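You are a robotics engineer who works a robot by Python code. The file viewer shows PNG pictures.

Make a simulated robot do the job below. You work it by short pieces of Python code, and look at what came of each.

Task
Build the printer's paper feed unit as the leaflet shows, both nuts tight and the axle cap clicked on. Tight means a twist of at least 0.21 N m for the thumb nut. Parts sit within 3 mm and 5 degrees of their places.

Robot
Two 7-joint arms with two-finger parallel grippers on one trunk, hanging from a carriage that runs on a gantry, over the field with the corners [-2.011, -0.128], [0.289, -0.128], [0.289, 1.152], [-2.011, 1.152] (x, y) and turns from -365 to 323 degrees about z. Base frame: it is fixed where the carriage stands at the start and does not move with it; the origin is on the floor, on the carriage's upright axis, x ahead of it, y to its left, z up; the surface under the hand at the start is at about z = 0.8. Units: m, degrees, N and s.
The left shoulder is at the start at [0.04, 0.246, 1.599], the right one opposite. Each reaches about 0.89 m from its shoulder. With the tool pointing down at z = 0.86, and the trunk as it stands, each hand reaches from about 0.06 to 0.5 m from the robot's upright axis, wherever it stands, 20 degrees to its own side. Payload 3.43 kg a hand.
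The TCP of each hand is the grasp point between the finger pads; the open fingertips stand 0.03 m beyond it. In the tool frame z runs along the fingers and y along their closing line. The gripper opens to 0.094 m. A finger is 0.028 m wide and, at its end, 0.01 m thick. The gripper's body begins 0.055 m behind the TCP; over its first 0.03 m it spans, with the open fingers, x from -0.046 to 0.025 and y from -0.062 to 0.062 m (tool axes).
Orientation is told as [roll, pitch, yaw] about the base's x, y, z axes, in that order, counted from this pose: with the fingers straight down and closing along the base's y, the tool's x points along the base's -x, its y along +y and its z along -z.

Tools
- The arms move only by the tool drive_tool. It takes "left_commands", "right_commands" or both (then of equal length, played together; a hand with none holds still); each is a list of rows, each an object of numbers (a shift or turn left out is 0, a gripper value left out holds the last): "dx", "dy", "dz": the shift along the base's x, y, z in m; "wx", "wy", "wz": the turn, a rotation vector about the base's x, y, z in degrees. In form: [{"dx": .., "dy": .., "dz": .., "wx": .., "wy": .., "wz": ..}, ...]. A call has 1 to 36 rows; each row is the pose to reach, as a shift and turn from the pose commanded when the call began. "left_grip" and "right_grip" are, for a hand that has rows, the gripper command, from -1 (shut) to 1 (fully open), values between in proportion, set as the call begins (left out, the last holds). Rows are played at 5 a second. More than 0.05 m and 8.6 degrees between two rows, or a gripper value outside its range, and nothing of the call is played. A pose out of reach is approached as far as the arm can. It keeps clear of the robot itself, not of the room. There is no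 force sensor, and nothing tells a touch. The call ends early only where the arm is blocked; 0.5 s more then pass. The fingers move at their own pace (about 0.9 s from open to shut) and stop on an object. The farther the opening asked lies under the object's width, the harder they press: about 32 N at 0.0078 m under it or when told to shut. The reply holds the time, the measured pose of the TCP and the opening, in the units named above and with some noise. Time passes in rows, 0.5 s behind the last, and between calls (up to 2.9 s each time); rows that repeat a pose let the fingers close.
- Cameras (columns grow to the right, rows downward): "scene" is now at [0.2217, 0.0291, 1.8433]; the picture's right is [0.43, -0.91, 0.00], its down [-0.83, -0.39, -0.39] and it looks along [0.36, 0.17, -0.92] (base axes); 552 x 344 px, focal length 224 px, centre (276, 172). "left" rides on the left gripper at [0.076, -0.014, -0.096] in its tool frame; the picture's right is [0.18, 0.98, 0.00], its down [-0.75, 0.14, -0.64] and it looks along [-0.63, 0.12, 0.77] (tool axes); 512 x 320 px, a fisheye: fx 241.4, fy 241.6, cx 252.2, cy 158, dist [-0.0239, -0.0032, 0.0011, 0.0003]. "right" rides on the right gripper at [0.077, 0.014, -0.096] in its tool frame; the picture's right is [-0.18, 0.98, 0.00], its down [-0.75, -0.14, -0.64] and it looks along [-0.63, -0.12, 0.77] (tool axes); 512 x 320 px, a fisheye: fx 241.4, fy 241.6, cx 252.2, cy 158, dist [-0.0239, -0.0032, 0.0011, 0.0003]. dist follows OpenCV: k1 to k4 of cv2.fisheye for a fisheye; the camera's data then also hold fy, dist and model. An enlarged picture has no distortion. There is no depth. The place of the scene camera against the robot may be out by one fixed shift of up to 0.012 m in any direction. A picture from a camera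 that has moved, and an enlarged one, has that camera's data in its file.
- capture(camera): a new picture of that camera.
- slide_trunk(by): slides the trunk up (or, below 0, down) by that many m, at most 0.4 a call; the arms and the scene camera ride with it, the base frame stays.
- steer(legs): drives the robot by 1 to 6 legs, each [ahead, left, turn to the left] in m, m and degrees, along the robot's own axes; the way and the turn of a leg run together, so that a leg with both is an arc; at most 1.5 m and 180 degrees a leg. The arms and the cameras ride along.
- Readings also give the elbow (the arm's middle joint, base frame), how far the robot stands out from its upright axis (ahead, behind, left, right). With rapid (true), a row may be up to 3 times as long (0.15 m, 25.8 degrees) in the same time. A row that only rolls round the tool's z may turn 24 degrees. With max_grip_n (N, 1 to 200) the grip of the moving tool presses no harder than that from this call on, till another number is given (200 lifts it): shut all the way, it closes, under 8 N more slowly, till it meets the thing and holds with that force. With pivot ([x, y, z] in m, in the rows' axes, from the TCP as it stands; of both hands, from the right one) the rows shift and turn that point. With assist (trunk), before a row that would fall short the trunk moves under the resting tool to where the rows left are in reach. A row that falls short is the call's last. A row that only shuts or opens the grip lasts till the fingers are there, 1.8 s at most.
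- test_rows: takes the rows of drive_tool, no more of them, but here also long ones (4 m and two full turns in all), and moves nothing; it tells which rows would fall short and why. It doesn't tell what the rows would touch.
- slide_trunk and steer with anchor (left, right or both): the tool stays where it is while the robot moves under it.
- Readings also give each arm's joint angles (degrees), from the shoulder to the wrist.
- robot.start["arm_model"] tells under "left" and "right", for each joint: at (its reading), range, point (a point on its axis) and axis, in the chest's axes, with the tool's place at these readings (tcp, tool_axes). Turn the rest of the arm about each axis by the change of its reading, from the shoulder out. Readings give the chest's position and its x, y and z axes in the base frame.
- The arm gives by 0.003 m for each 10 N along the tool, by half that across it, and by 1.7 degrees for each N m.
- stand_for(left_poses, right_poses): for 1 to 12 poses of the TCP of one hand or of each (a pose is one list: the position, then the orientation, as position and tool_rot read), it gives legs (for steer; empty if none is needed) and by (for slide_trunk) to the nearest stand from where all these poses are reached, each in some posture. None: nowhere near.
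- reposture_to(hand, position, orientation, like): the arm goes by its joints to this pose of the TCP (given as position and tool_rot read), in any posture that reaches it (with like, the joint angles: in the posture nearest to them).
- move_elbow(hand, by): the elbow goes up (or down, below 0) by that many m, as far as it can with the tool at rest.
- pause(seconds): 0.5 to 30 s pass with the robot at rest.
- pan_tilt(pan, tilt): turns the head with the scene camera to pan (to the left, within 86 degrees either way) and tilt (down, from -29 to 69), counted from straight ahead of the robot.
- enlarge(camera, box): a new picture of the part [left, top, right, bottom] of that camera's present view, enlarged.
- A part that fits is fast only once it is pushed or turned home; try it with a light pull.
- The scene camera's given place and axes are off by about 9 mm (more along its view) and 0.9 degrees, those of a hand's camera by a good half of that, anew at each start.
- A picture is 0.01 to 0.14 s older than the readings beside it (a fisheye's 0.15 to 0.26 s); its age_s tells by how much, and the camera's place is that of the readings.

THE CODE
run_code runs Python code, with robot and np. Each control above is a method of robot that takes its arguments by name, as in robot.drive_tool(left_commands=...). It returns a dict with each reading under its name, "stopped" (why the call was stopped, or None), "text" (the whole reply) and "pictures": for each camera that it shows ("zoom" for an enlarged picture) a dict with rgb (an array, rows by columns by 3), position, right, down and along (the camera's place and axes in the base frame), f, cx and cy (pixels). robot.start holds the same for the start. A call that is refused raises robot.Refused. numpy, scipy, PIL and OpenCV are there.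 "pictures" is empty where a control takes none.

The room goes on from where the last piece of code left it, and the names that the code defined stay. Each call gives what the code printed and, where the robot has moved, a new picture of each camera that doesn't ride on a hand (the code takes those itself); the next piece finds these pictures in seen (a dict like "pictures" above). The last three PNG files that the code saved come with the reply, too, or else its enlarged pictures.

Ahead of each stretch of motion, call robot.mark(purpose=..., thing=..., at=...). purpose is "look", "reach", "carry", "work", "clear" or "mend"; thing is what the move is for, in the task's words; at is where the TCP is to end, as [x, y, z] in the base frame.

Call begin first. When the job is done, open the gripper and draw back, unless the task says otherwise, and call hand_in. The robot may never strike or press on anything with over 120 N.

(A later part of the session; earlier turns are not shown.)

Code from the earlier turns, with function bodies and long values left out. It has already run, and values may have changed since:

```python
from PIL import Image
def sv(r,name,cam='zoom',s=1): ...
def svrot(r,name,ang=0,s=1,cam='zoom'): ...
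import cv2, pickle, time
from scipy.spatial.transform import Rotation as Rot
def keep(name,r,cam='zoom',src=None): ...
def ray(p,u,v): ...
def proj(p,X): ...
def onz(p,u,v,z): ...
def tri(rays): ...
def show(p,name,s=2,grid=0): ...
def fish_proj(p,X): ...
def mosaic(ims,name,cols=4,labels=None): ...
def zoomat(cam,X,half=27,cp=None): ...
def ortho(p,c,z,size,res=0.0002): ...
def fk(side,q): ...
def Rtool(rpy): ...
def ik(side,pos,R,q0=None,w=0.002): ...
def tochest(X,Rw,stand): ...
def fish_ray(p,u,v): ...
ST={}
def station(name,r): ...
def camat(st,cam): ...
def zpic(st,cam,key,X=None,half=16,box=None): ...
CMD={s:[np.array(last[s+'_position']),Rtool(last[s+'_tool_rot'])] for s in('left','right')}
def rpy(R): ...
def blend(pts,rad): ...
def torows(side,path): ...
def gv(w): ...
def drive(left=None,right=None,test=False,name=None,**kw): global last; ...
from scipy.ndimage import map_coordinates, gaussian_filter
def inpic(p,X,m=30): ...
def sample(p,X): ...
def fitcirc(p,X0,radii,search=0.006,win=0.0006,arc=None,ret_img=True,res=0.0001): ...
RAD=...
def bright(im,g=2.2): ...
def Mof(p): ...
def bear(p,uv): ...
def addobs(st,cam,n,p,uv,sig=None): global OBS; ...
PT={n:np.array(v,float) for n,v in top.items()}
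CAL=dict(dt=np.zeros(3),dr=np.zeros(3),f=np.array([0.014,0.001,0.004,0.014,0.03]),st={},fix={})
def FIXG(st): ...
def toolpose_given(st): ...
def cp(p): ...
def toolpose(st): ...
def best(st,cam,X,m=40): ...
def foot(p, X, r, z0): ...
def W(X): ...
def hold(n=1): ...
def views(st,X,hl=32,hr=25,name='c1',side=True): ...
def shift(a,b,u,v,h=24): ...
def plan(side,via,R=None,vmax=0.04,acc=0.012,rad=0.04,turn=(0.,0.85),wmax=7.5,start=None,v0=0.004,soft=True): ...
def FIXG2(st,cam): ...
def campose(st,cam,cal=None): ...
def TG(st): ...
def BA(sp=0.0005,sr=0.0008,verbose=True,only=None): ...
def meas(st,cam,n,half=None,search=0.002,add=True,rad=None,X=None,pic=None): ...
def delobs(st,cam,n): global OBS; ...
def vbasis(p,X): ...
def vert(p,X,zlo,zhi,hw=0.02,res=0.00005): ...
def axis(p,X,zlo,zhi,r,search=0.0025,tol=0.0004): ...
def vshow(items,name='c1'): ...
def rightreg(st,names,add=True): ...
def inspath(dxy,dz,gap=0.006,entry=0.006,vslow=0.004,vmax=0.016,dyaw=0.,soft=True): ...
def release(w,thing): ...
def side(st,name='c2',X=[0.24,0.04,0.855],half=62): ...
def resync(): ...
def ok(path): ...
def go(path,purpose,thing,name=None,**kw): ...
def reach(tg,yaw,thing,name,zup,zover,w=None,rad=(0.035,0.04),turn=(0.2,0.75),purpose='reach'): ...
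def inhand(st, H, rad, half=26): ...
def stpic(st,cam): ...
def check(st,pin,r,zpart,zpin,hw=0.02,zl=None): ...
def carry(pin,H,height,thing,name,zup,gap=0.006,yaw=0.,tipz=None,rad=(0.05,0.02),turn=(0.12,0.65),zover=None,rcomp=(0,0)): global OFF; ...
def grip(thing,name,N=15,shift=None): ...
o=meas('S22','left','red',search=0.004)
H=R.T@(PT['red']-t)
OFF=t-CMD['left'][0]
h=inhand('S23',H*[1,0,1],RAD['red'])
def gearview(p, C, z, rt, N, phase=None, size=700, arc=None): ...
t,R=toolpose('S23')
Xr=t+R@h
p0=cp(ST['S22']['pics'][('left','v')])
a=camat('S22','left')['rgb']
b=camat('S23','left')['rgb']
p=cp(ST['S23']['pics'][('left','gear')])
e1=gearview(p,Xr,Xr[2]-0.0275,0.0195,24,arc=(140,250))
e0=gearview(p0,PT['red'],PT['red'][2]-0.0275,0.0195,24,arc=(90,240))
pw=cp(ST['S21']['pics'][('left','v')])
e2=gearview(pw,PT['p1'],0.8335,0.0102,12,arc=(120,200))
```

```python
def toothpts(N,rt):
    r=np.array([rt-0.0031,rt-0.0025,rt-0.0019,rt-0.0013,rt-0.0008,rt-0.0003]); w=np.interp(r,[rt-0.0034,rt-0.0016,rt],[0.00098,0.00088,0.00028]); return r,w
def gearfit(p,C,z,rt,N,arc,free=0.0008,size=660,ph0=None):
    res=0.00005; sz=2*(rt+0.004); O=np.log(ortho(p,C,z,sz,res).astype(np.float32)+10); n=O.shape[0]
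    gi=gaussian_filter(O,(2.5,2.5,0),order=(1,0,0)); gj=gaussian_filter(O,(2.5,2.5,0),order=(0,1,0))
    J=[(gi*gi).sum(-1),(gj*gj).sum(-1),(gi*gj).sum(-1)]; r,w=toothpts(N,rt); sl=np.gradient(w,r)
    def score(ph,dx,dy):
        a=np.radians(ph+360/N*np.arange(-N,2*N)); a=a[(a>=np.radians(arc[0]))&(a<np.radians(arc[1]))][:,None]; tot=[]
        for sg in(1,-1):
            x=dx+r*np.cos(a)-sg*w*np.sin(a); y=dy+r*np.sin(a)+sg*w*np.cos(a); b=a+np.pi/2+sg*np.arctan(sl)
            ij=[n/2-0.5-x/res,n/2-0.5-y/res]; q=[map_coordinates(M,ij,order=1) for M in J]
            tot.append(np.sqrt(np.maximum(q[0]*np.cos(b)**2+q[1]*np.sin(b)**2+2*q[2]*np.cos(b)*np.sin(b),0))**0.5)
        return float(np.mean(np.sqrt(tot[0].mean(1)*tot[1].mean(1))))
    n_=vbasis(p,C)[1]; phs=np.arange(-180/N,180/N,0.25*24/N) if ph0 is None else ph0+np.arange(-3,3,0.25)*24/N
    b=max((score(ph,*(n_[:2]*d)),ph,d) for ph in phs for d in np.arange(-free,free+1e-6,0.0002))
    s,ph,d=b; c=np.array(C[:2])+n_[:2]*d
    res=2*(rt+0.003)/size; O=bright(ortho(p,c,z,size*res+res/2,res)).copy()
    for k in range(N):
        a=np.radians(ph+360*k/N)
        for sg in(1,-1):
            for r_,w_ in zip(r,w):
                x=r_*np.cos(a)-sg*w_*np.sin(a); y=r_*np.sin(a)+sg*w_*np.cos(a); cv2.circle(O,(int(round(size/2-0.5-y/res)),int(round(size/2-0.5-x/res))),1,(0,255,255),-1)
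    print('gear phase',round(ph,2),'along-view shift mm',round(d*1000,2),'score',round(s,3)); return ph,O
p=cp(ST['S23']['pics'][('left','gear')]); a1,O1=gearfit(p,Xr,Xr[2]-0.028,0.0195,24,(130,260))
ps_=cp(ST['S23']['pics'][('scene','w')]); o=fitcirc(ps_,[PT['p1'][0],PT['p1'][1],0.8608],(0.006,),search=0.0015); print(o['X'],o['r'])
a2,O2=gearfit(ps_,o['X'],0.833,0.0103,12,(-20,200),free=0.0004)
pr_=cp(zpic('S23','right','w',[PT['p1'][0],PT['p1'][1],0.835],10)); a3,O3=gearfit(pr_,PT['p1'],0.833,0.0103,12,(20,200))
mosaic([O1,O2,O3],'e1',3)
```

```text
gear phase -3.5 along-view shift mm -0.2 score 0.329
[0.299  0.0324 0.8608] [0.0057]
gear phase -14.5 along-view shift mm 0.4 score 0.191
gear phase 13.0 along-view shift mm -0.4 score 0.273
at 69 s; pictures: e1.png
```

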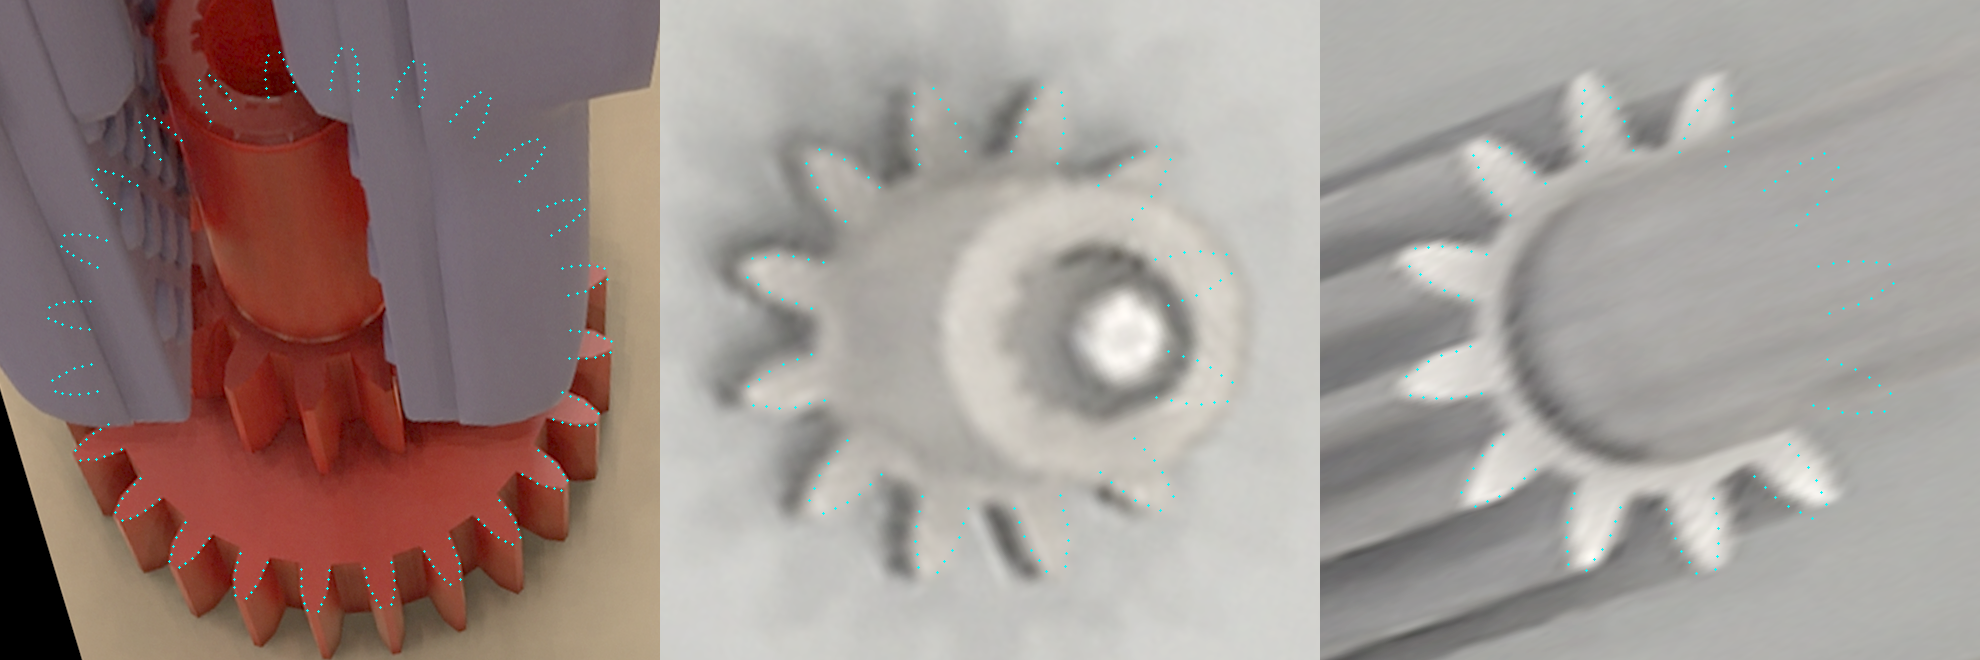

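View /workdir/runs/start0/e1.png

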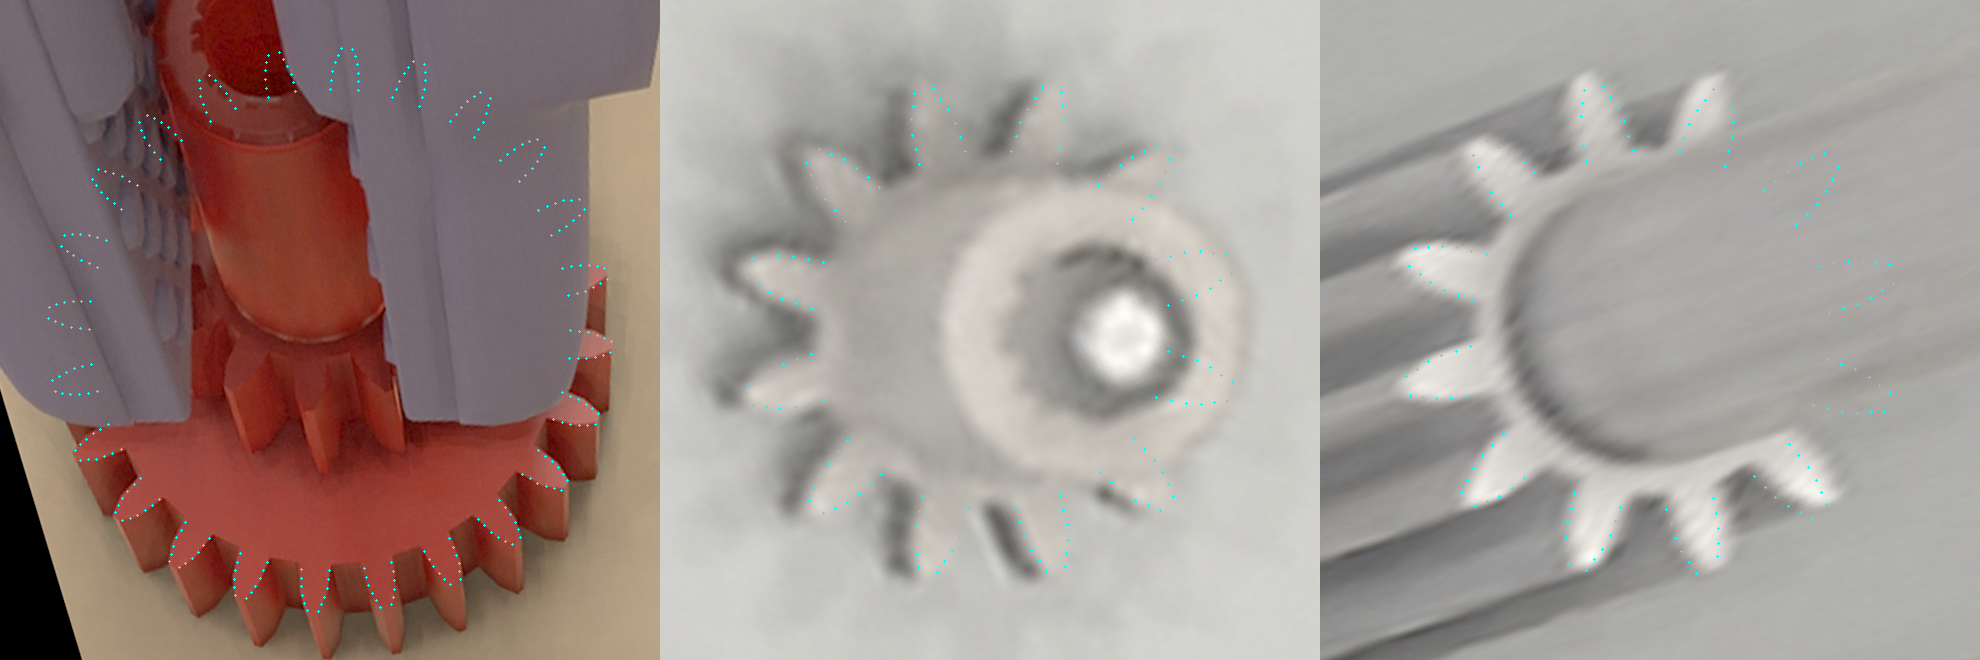

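```python
def plan(side,via,R=None,vmax=0.04,acc=0.012,rad=0.04,turn=(0.,0.85),wmax=7.5,start=None,v0=0.004,soft=True):
    p0,Ra=CMD[side] if start is None else start
    R=Ra if R is None else R
    P=blend([p0]+list(via),rad); s=np.r_[0,np.cumsum(np.linalg.norm(np.diff(P,axis=0),axis=1))]; L=max(s[-1],1e-6)
    rv=Rot.from_matrix(R@Ra.T).as_rotvec(); ang=np.degrees(np.linalg.norm(rv))
    g=L*(1-np.linspace(1,0,2500)**3); v=np.minimum(vmax,np.minimum(np.sqrt(v0**2+2*acc*g),np.sqrt(0.003**2+2*0.6*acc*(L-g))))
    if soft: v=np.minimum(v,0.00005+1.1*(L-g))
    t=np.r_[0,np.cumsum(np.diff(g)/(0.5*(v[1:]+v[:-1])))]
    N=max(1,int(np.ceil(t[-1])))
    while True:
        ss=np.interp(np.arange(1,N+1)/N*t[-1],t,g)
        u=np.clip((np.arange(1,N+1)/N-turn[0])/(turn[1]-turn[0]),0,1); u=0.4*u+0.6*(3*u*u-2*u**3)
        if np.max(np.diff(np.r_[0,u]))*ang<=wmax: break
        N+=1
    return [(np.array([np.interp(x,s,P[:,k]) for k in range(3)]),Rot.from_rotvec(rv*w).as_matrix()@Ra) for x,w in zip(ss,u)]
def meshphase(pa,pb,phA,NA=12,NB=24):
    d=PT[pb]-PT[pa]; al=np.degrees(np.arctan2(d[1],d[0])); pit=360/NA
    g=(phA+pit/2-al+pit/2)%pit-pit/2      # nearest gap of A, from the line of centres
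    return (al+180-g*NA/NB)%(360/NB)
print(meshphase('p1','p2',15.0))
H=np.array([-0.001,0,0.0183]); OFFP=np.array([-0.0018,0.0002,0.0006])
carry('p2',H,0.0358,'red gear','S24',0.952,gap=0.006,yaw=-6.7,rcomp=(0.2,-0.15))
IM=[]; h=inhand('S24',H,RAD['red'])
t,R=toolpose('S24'); Xr=t+R@h
p=cp(zpic('S24','left','gear',Xr-[0,0,0.025],40)); a1,O1=gearfit(p,Xr,Xr[2]-0.028,0.0195,24,(130,250)); Image.fromarray(O1).save('c2.png')
d=check('S24','p2',0.0059,(0.8915,0.894),(0.850,0.862),zl=(0.827,0.835),hw=0.024)
```

```text
4.6661100337692005
[S24] t=73.9 stop=None L=[0.2749 0.0451 0.9286] rot=[-0.1, -0.1, -6.8] w=0.0112 err_mm=[-0.1  0.7  1.6] err_deg=[-0.31  0.06 -0.1 ] q=[-2.6, -2.3, -34.2, 104.8, -14.2, -104.4, 131.2]
    ["left joints allow a turn about the tool's z of: [70.0, -90.0]"]
in hand [-1.09 -0.   18.3 ] [ 6.9  12.08] 0.034
gear phase 4.0 along-view shift mm -0.0 score 0.284
side: pin [-0.0002  0.0059] part [-0.0003  0.0115]  left: pin [-0.0003  0.0059] part(pred) 5e-05
move by mm [-0.27  0.3 ] | by readings [-1.05 -0.05] tool [0.2743 0.0447 0.928 ]
at 74 s; pictures: scene, c2.png, c1.png
```

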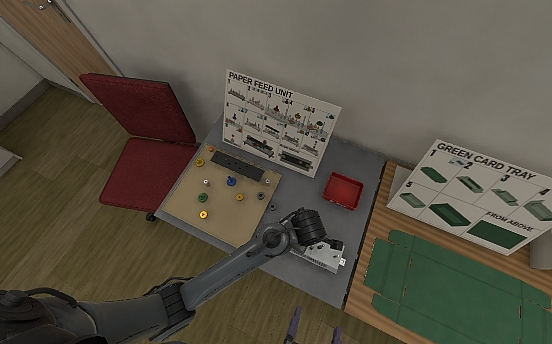

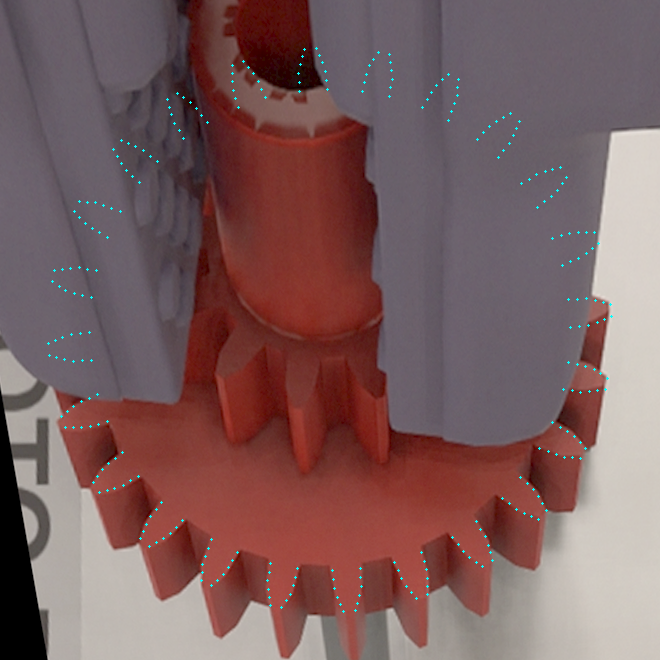

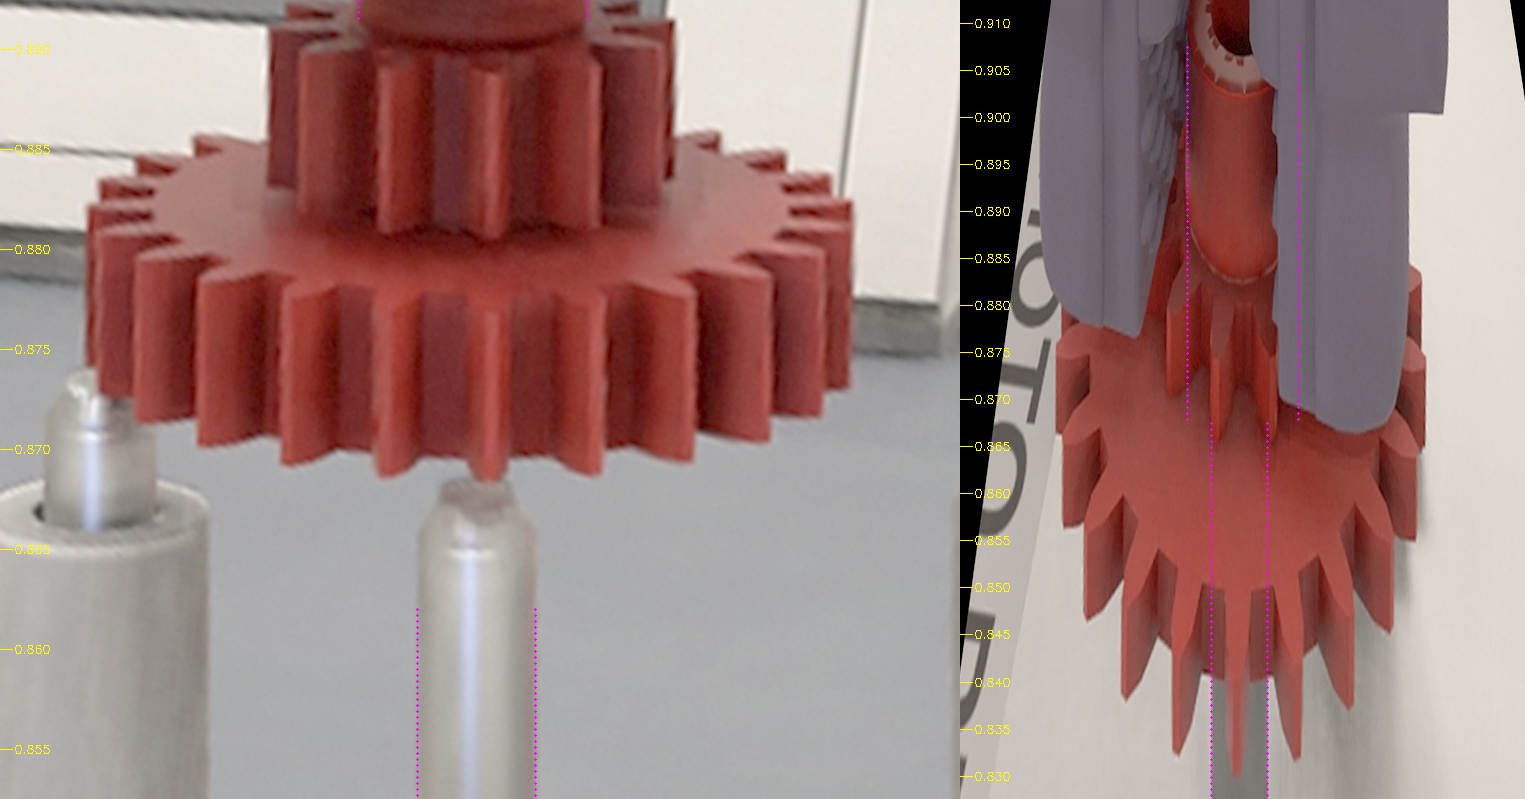

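```python
go(inspath([-0.0004,0.0003],0.0440,gap=0.0065,dyaw=0.6,vmax=0.012),'carry','red gear','S25')
def sidev(st,X,zlo,zhi,hw,half=20,name='c1'):
    X=np.array([X[0],X[1],(zlo+zhi)/2]); p=cp(zpic(st,'right','sv',X,half)); vshow([(p,X,zlo,zhi,hw,[])],name)
sidev('S25',PT['p2']+[0.008,0,0],0.812,0.862,0.038)
```

```text
[S25] t=76.1 stop=None L=[0.2744 0.0442 0.8843] rot=[-0.2, -0.1, -6.3] w=0.0112 err_mm=[-0.2 -0.5  1.3] err_deg=[-0.41  0.07 -0.2 ] q=[-2.0, -0.4, -35.7, 98.7, -13.0, -97.5, 132.5]
    ["left joints allow a turn about the tool's z of: [110.0, -100.0]"]
at 76 s; pictures: scene, c1.png
```

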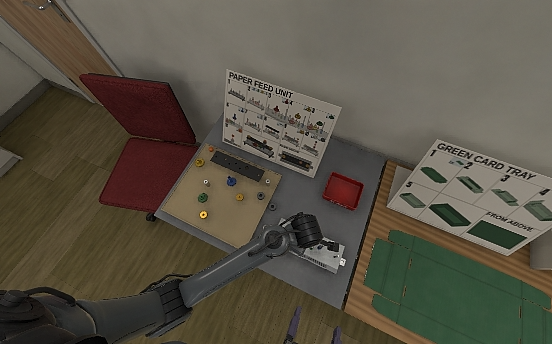

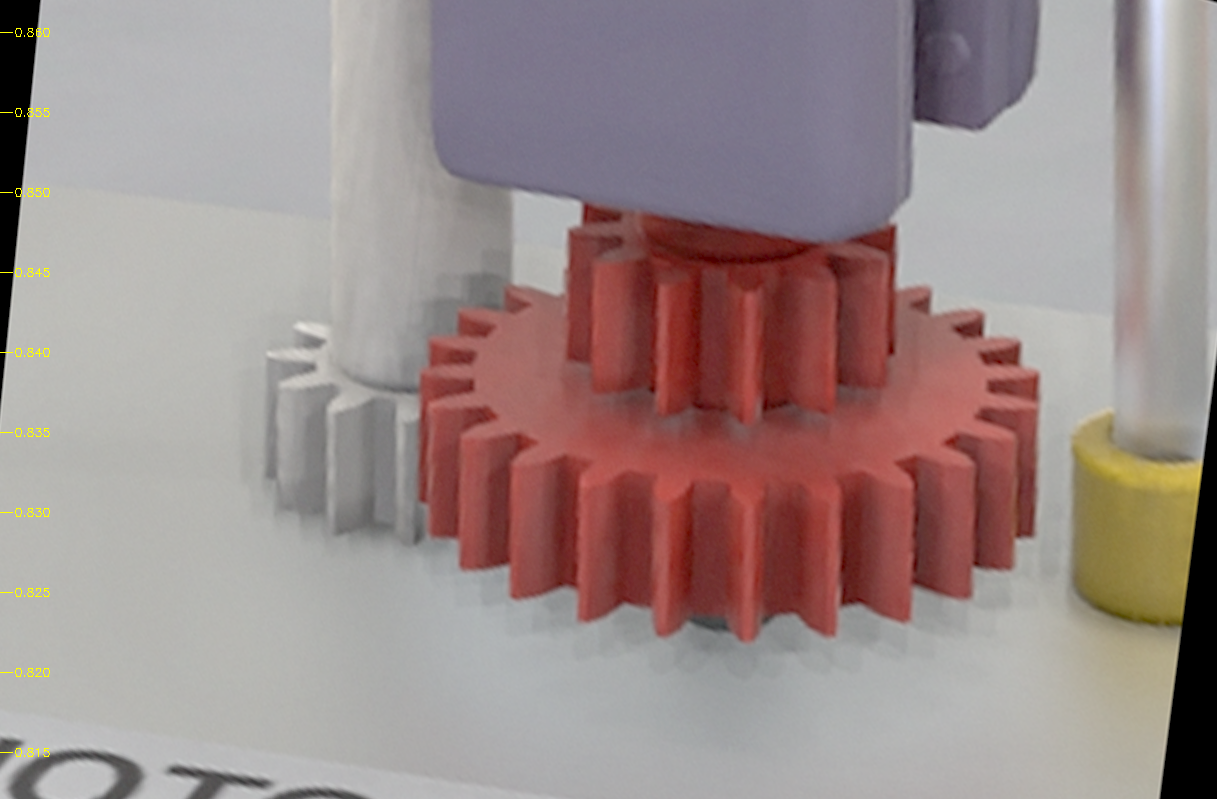

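```python
go(inspath([0,0],0.0049,gap=0.001,soft=False),'carry','red gear')
release(0.032,'red gear')
OFF=np.array([-0.0012,0.0003,0.001])
reach([PT['yel'][0],PT['yel'][1],0.8562],0,'yellow gear','S26',0.945,0.912,rad=(0.025,0.04))
views('S26',PT['yel']-[0,0,0.012],hl=50,side=False)
IM=[]; o=meas('S26','left','yel',search=0.004); t,R=toolpose('S26'); print('in tool',R.T@(o['X']-t),t)
Image.fromarray(camat('S26','left')['rgb']).resize((1024,640),Image.LANCZOS).save('c2.png'); sidev('S26',PT['p2']+[-0.005,0,0],0.812,0.875,0.05,half=26,name='c3')
```

```text
[None] t=76.7 stop=None L=[0.2737 0.0453 0.8788] rot=[-0.2, -0.2, -6.3] w=0.0112 err_mm=[-0.9  0.6  0.7] err_deg=[-0.42 -0.03 -0.2 ] q=[-1.9, -0.2, -35.9, 97.9, -12.9, -96.6, 132.6]
    ["left joints allow a turn about the tool's z of: [120.0, -100.0]"]
[None] t=77.5 stop=None L=[0.2746 0.046  0.8786] rot=[0.0, -0.2, -5.9] w=0.0321 err_mm=[-0.   1.3  0.5] err_deg=[-0.22 -0.05  0.2 ] q=[-2.0, -0.1, -36.1, 98.0, -12.6, -96.6, 133.0]
    ["left joints allow a turn about the tool's z of: [120.0, -100.0]"]
[S26] t=82.0 stop=None L=[ 0.7593 -0.0787  0.8555] rot=[-0.5, 0.3, -0.3] w=0.0321 err_mm=[-0.9  1.3  0.3] err_deg=[-0.5  0.3 -0.3] q=[13.8, 8.5, 31.6, 73.0, -14.4, -88.9, 71.7]
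    ["left joints allow a turn about the tool's z of: [340.0, -260.0]"]
S26 left yel [ 0.76   -0.0794  0.8338] d_mm [0.96 0.33] [ 6.74 11.91] 0.024
in tool [-0.0007  0.0002  0.0217] [ 0.7594 -0.0794  0.8555]
at 82 s; pictures: scene, c1.png, c2.png, c3.png
```

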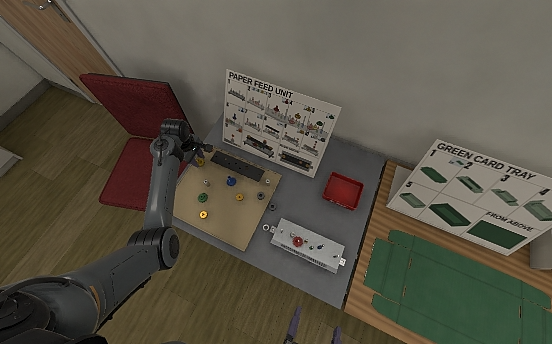

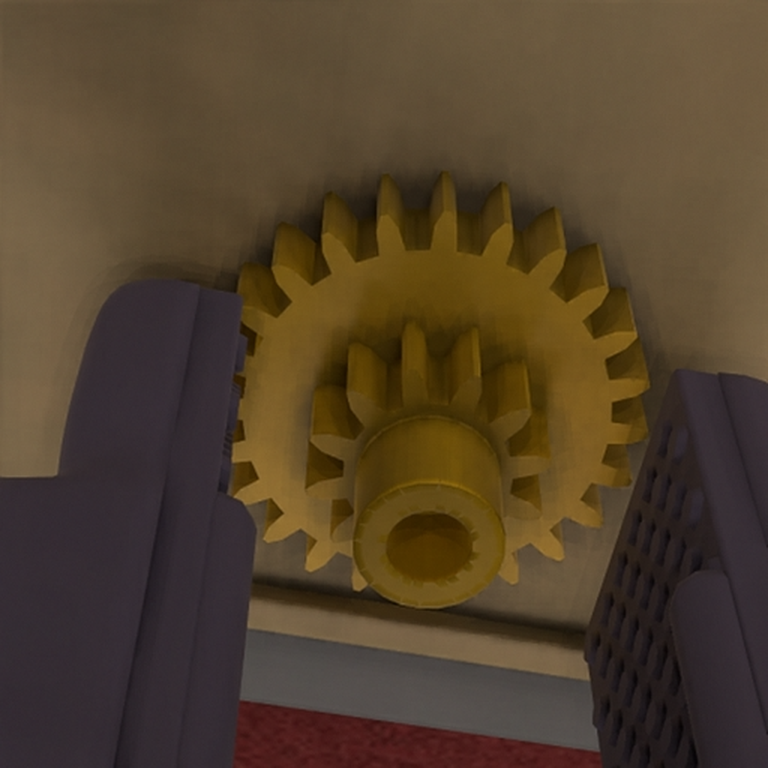

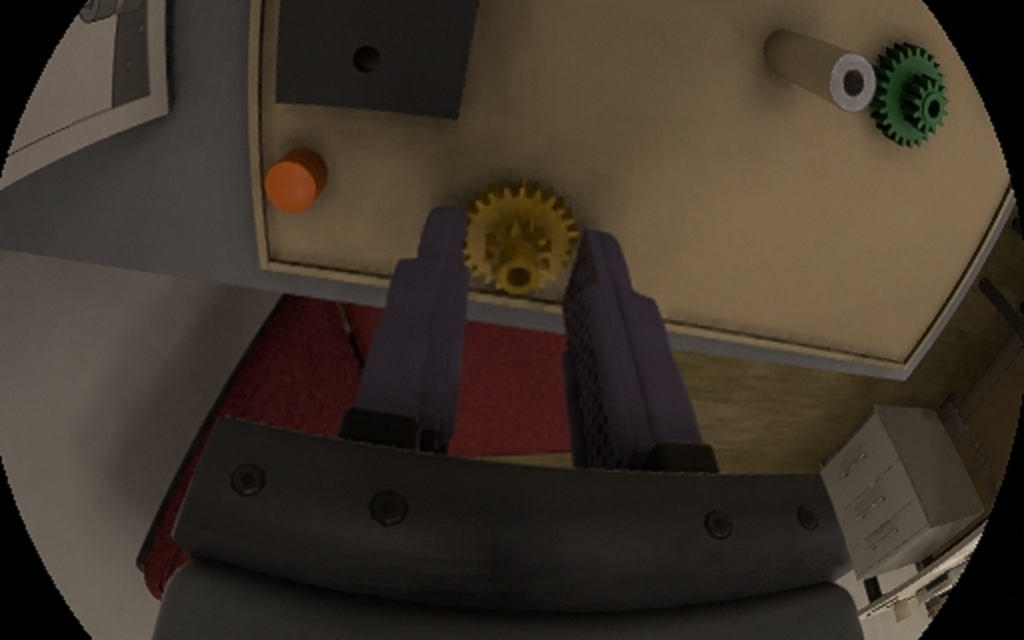

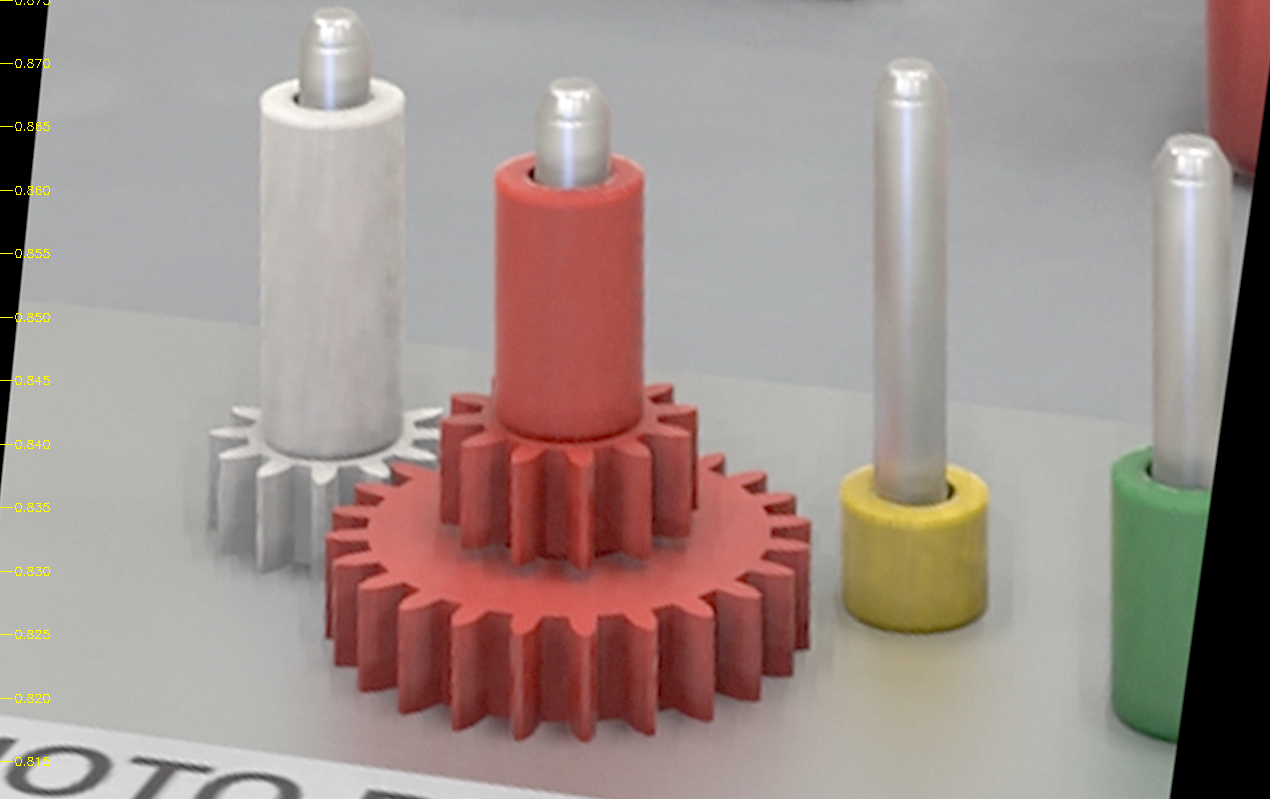

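```python
PT['cap']=np.array([0.7515,-0.151,0.819]); RAD['cap']=(0.009,)
for n in ['hA','green']: meas('S26','left',n,search=0.003)
p=cp(zpic('S26','left','cap',PT['cap'],26)); show(p,'c2',1)
zpic('S26','left','greengear',[0.668,0.043,0.818],22)
BA(verbose=False); print(CAL['st']['S26'],PT['yel'])
t,R=toolpose('S26'); H=R.T@(PT['yel']-t); print('top in tool',H,t); OFF=t-CMD['left'][0]; print(OFF)
grip('yellow gear','S27'); IM=[]; h=inhand('S27',H*[1,0,1],RAD['yel'])
t,R=toolpose('S27'); Xr=t+R@h
p=cp(zpic('S27','left','gear',Xr-[0,0,0.016],42)); aY,O1=gearfit(p,Xr,Xr[2]-0.019,0.0195,24,(140,245)); print('yaw',rpy(R))
def placed(st,pin,ztop_hub,zbig,zsmall,small=True):
    ps_=cp(zpic(st,'scene','g'+pin,[PT[pin][0],PT[pin][1],0.845],10)); o=fitcirc(ps_,[PT[pin][0],PT[pin][1],ztop_hub],(0.006,),search=0.0012); print('hub',o['X'],o['r'])
    pr_=cp(zpic(st,'right','g'+pin,[PT[pin][0],PT[pin][1],zbig],16)); a=axis(pr_,PT[pin],ztop_hub-0.007,ztop_hub-0.003,0.006); C=PT[pin]+vbasis(pr_,PT[pin])[0]*a[0]; print('side centre',C,a)
    out=[]
    for p_,c_,arc in((ps_,o['X'],(20,160)),(pr_,C,(20,190))):
        out.append(gearfit(p_,c_,zbig,0.0195,24,arc,size=500)[1])
        if small: out.append(gearfit(p_,c_,zsmall,0.0104,12,(-10,190) if p_ is ps_ else arc,size=500)[1])
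    return out
Os=placed('S27','p2',0.861,0.833,0.842)
mosaic([cv2.resize(O1,(500,500))]+Os,'e1',3)
```

```text
S26 left hA [ 0.7074 -0.1288  0.8218] d_mm [0.89 0.26] [7.52] 0.003
S26 left green [0.6686 0.0432 0.825 ] d_mm [0.96 0.35] [6.72] 0.018
BA dt mm [ 0.   -3.38  6.94] [0.22 0.13 0.26] dr deg [ 0.3   -0.004  0.224] cost 32.9 578 []
[-0.0006 -0.0002 -0.0002  0.      0.0001 -0.    ] [ 0.7592 -0.0796  0.8338]
top in tool [-0.0006  0.0001  0.0215] [ 0.7588 -0.0796  0.8553]
[-0.0015  0.0004  0.0001]
[S27] t=83.8 stop=None L=[ 0.7592 -0.0786  0.8553] rot=[-0.4, 0.3, 0.3] w=0.011 err_mm=[-1.   1.4  0.1] err_deg=[-0.4  0.3  0.3] q=[13.8, 8.4, 31.6, 73.0, -14.1, -88.9, 72.0]
    ["left joints allow a turn about the tool's z of: [340.0, -260.0]"]
in hand [-0.87 -0.02 21.52] [ 6.75 11.93] 0.025
gear phase 6.25 along-view shift mm -0.0 score 0.327
yaw [-0.4374  0.3655  0.3073]
hub [0.2744 0.0447 0.861 ] [0.0054]
side centre [0.2746 0.0446 0.8674] (np.float64(-0.00040000000000006176), np.float64(0.01164999999999993))
gear phase 5.75 along-view shift mm -0.0 score 0.248
gear phase -6.5 along-view shift mm -0.0 score 0.213
gear phase 5.5 along-view shift mm -0.4 score 0.326
gear phase -7.0 along-view shift mm -0.6 score 0.283
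at 84 s; pictures: scene, c2.png, e1.png
```

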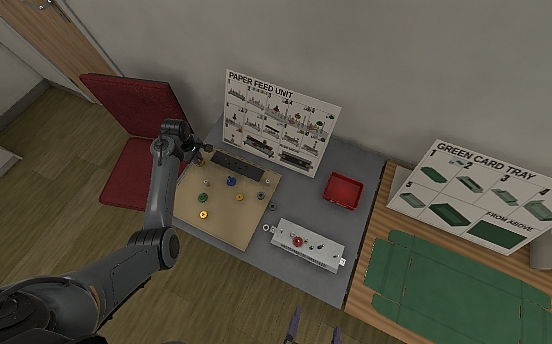

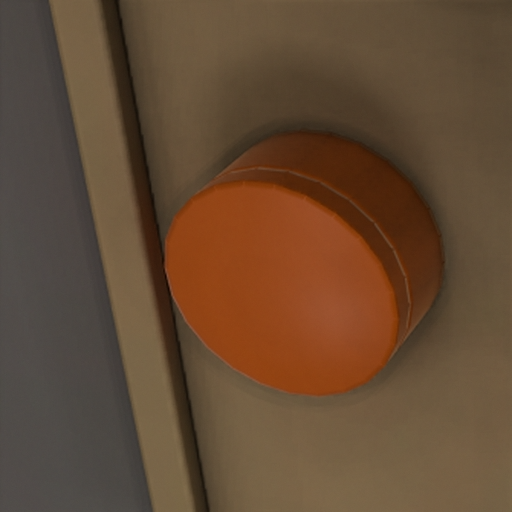

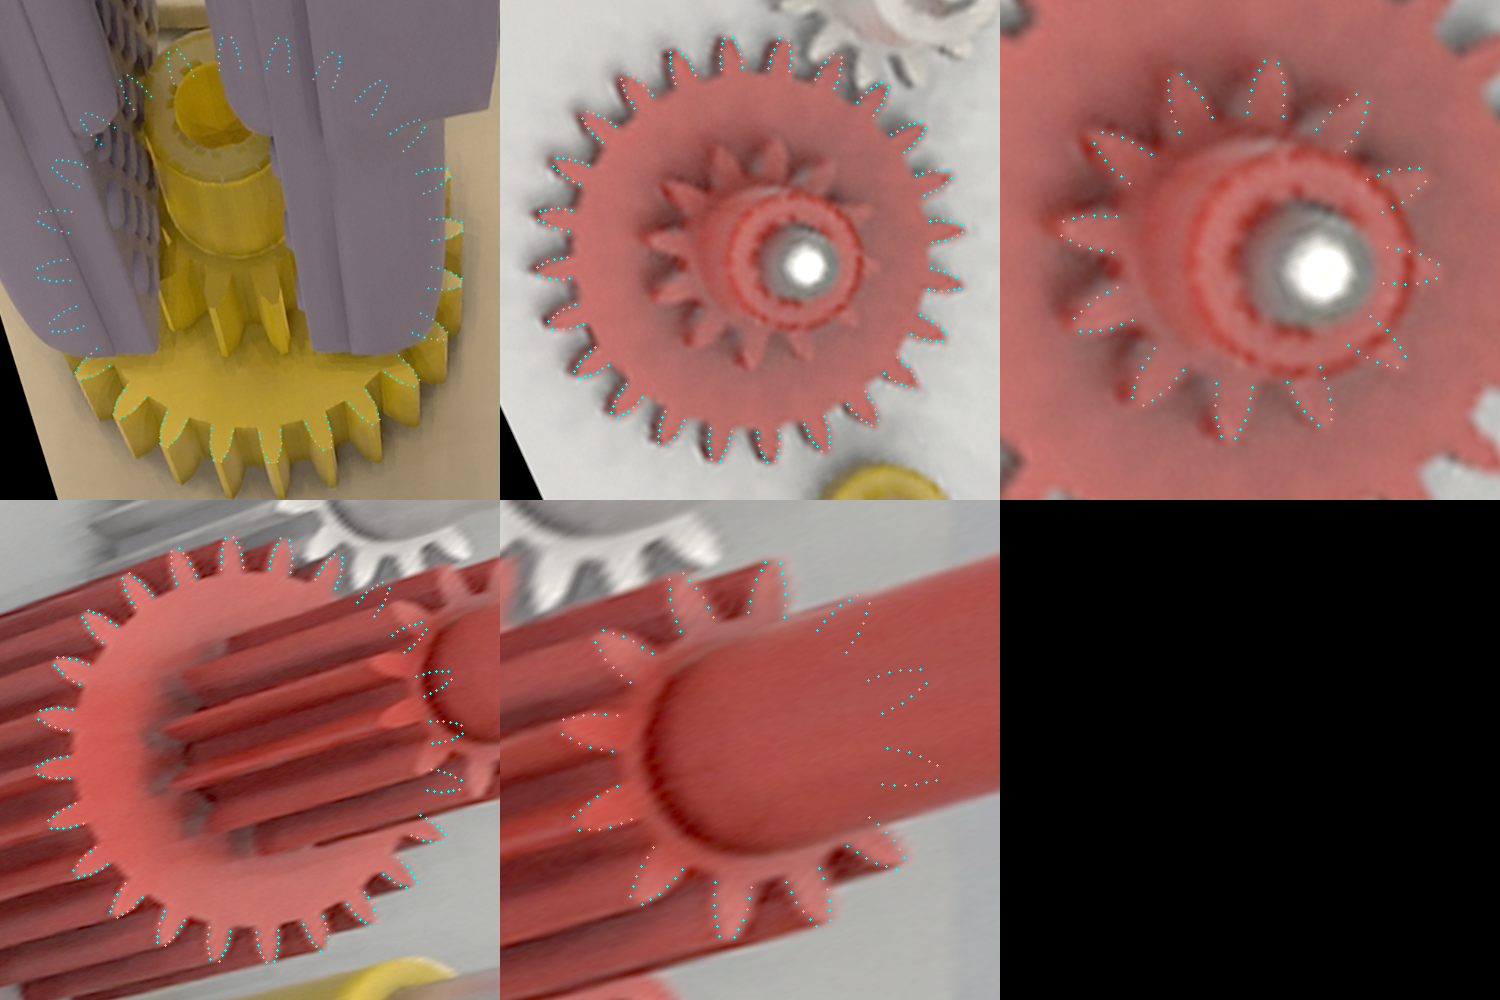

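```python
want=meshphase('p2','p3',-6.7); yaw=(want-5.95+5)%15-5; print(want,yaw)
H=np.array([-0.0008,0,0.0215]); OFFP=np.array([-0.0014,0.0004,0.001])
carry('p3',H,0.0268,'yellow gear','S28',0.945,gap=0.006,yaw=yaw,rcomp=(0.3,-0.1))
IM=[]; h=inhand('S28',H,RAD['yel'])
t,R=toolpose('S28'); Xr=t+R@h
p=cp(zpic('S28','left','gear',Xr-[0,0,0.016],42)); a1,O1=gearfit(p,Xr,Xr[2]-0.019,0.0195,24,(140,245)); Image.fromarray(O1).save('c2.png')
d=check('S28','p3',0.0194,(0.875,0.881),(0.850,0.862),zl=(0.835,0.841),hw=0.024)
```

```text
5.879083981495214 -0.07091601850478657
[S28] t=88.6 stop=None L=[0.2492 0.0323 0.9223] rot=[-0.2, -0.1, -0.2] w=0.011 err_mm=[-1.   0.6  1.6] err_deg=[-0.5   0.   -0.13] q=[1.0, -4.2, -36.6, 99.5, -12.8, -103.0, 139.2]
    ["left joints allow a turn about the tool's z of: [60.0, -90.0]"]
in hand [-0.84 -0.07 21.5 ] [ 6.76 11.97] 0.03
gear phase 5.25 along-view shift mm -0.0 score 0.305
side: pin [-0.0002  0.0059] part [0.0004 0.0384]  left: pin [0.002  0.0063] part(pred) 0.00017
move by mm [ 0.95 -1.67] | by readings [0.07 0.19] tool [0.2487 0.032  0.9224]
at 89 s; pictures: scene, c2.png, c1.png
```

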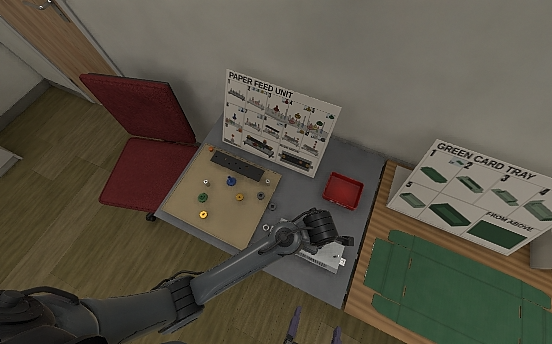

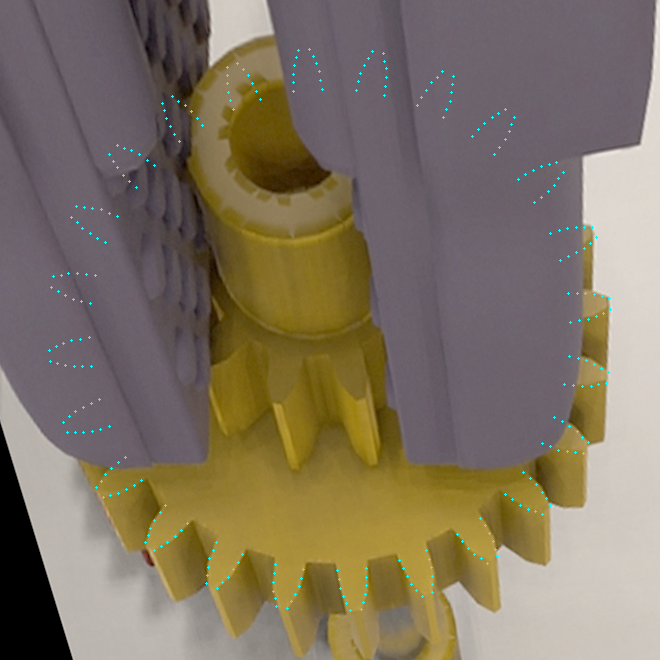

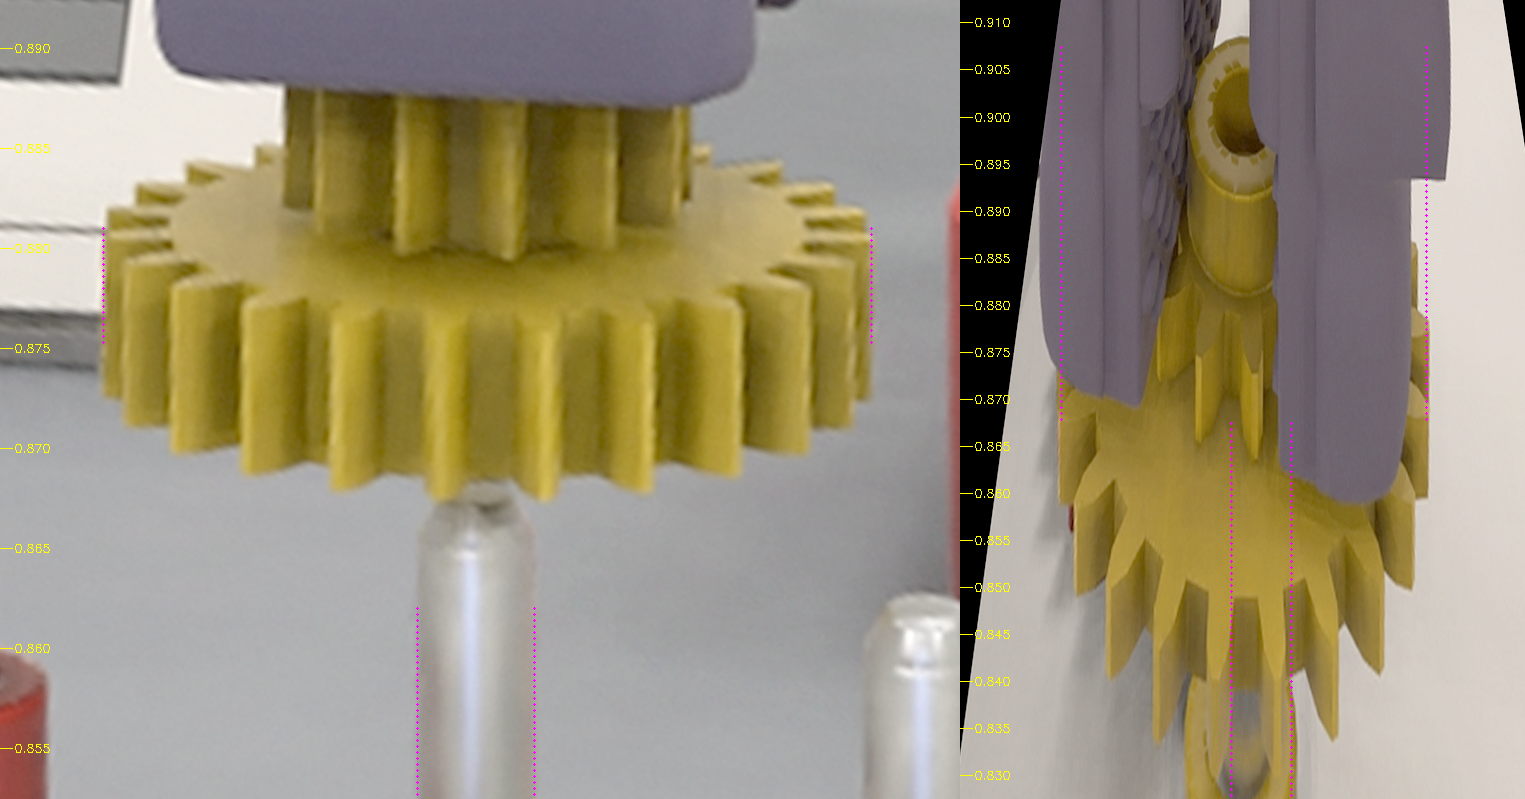

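```python
go(inspath([0.0006,0.0003],0.0392,gap=0.0056,dyaw=0.5,vmax=0.006),'carry','yellow gear','S29')
sidev('S29',PT['p3']+[0.008,0,0],0.812,0.868,0.044,half=24)
```

```text
[S29] t=90.7 stop=None L=[0.2497 0.0315 0.8831] rot=[-0.1, 0.0, 0.5] w=0.0107 err_mm=[-1.1 -0.5  1.6] err_deg=[-0.4   0.1   0.07] q=[1.4, -2.6, -37.8, 93.9, -11.6, -96.6, 139.9]
    ["left joints allow a turn about the tool's z of: [100.0, -100.0]"]
at 91 s; pictures: scene, c1.png
```

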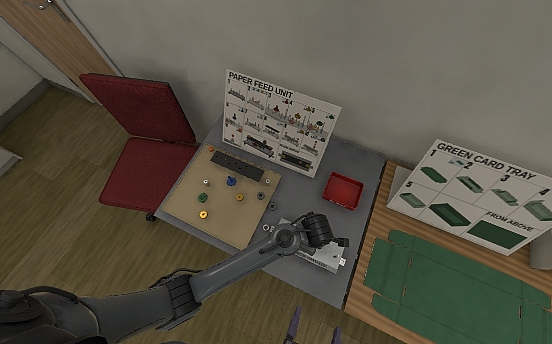

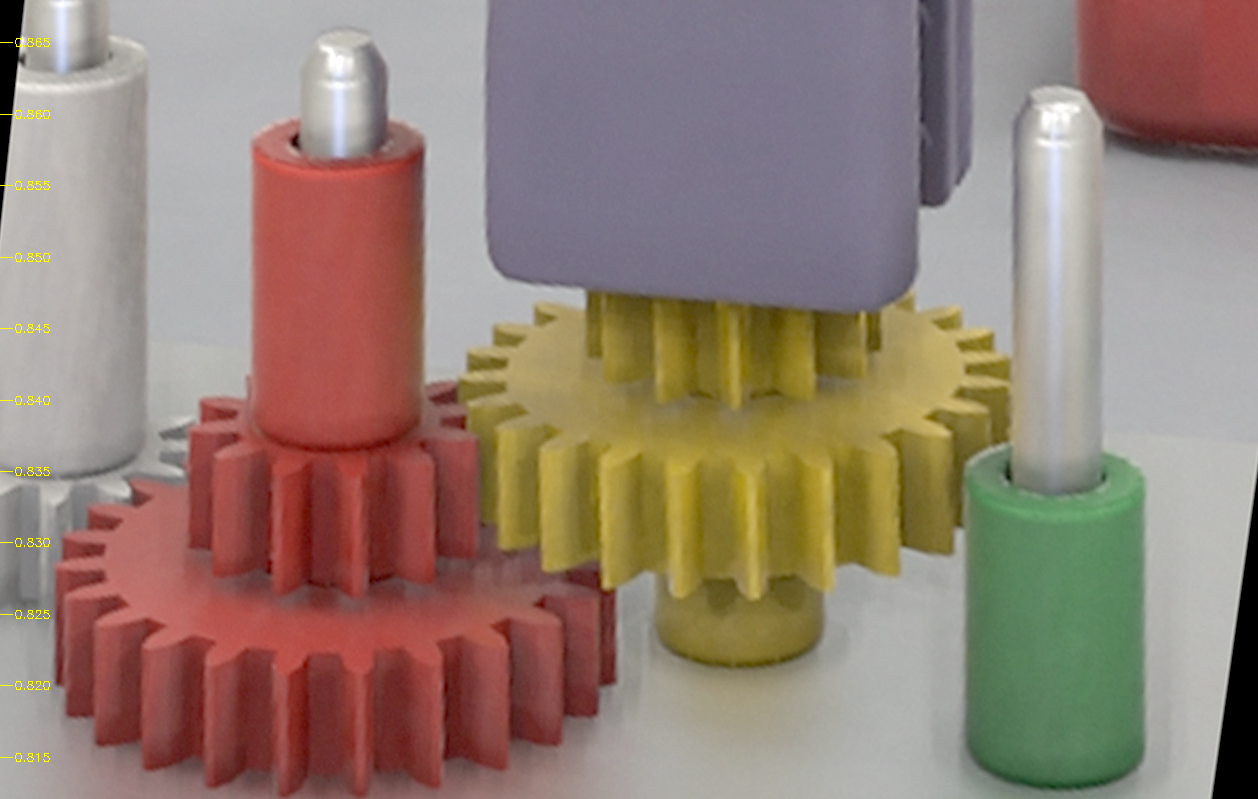

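```python
Os=[]
for st in ['S26','S18']:
    p=cp(ST[st]['pics'][('left','greengear')]); a0=np.degrees(np.arctan2(*(p['position']-PT['green'])[1::-1]))%360
    Os.append(gearfit(p,PT['green'],0.824,0.0104,12,(0,360),size=500)[1]); Os.append(gearfit(p,PT['green'],0.815,0.0195,24,(a0-90,a0+90),size=500)[1])
mosaic(Os,'c1',2); print(PT['green'])
```

```text
gear phase 11.0 along-view shift mm -0.2 score 0.422
gear phase -6.75 along-view shift mm -0.2 score 0.504
gear phase 11.0 along-view shift mm -0.2 score 0.365
gear phase -6.75 along-view shift mm -0.2 score 0.336
[0.6678 0.043  0.8248]
at 91 s; pictures: c1.png
```

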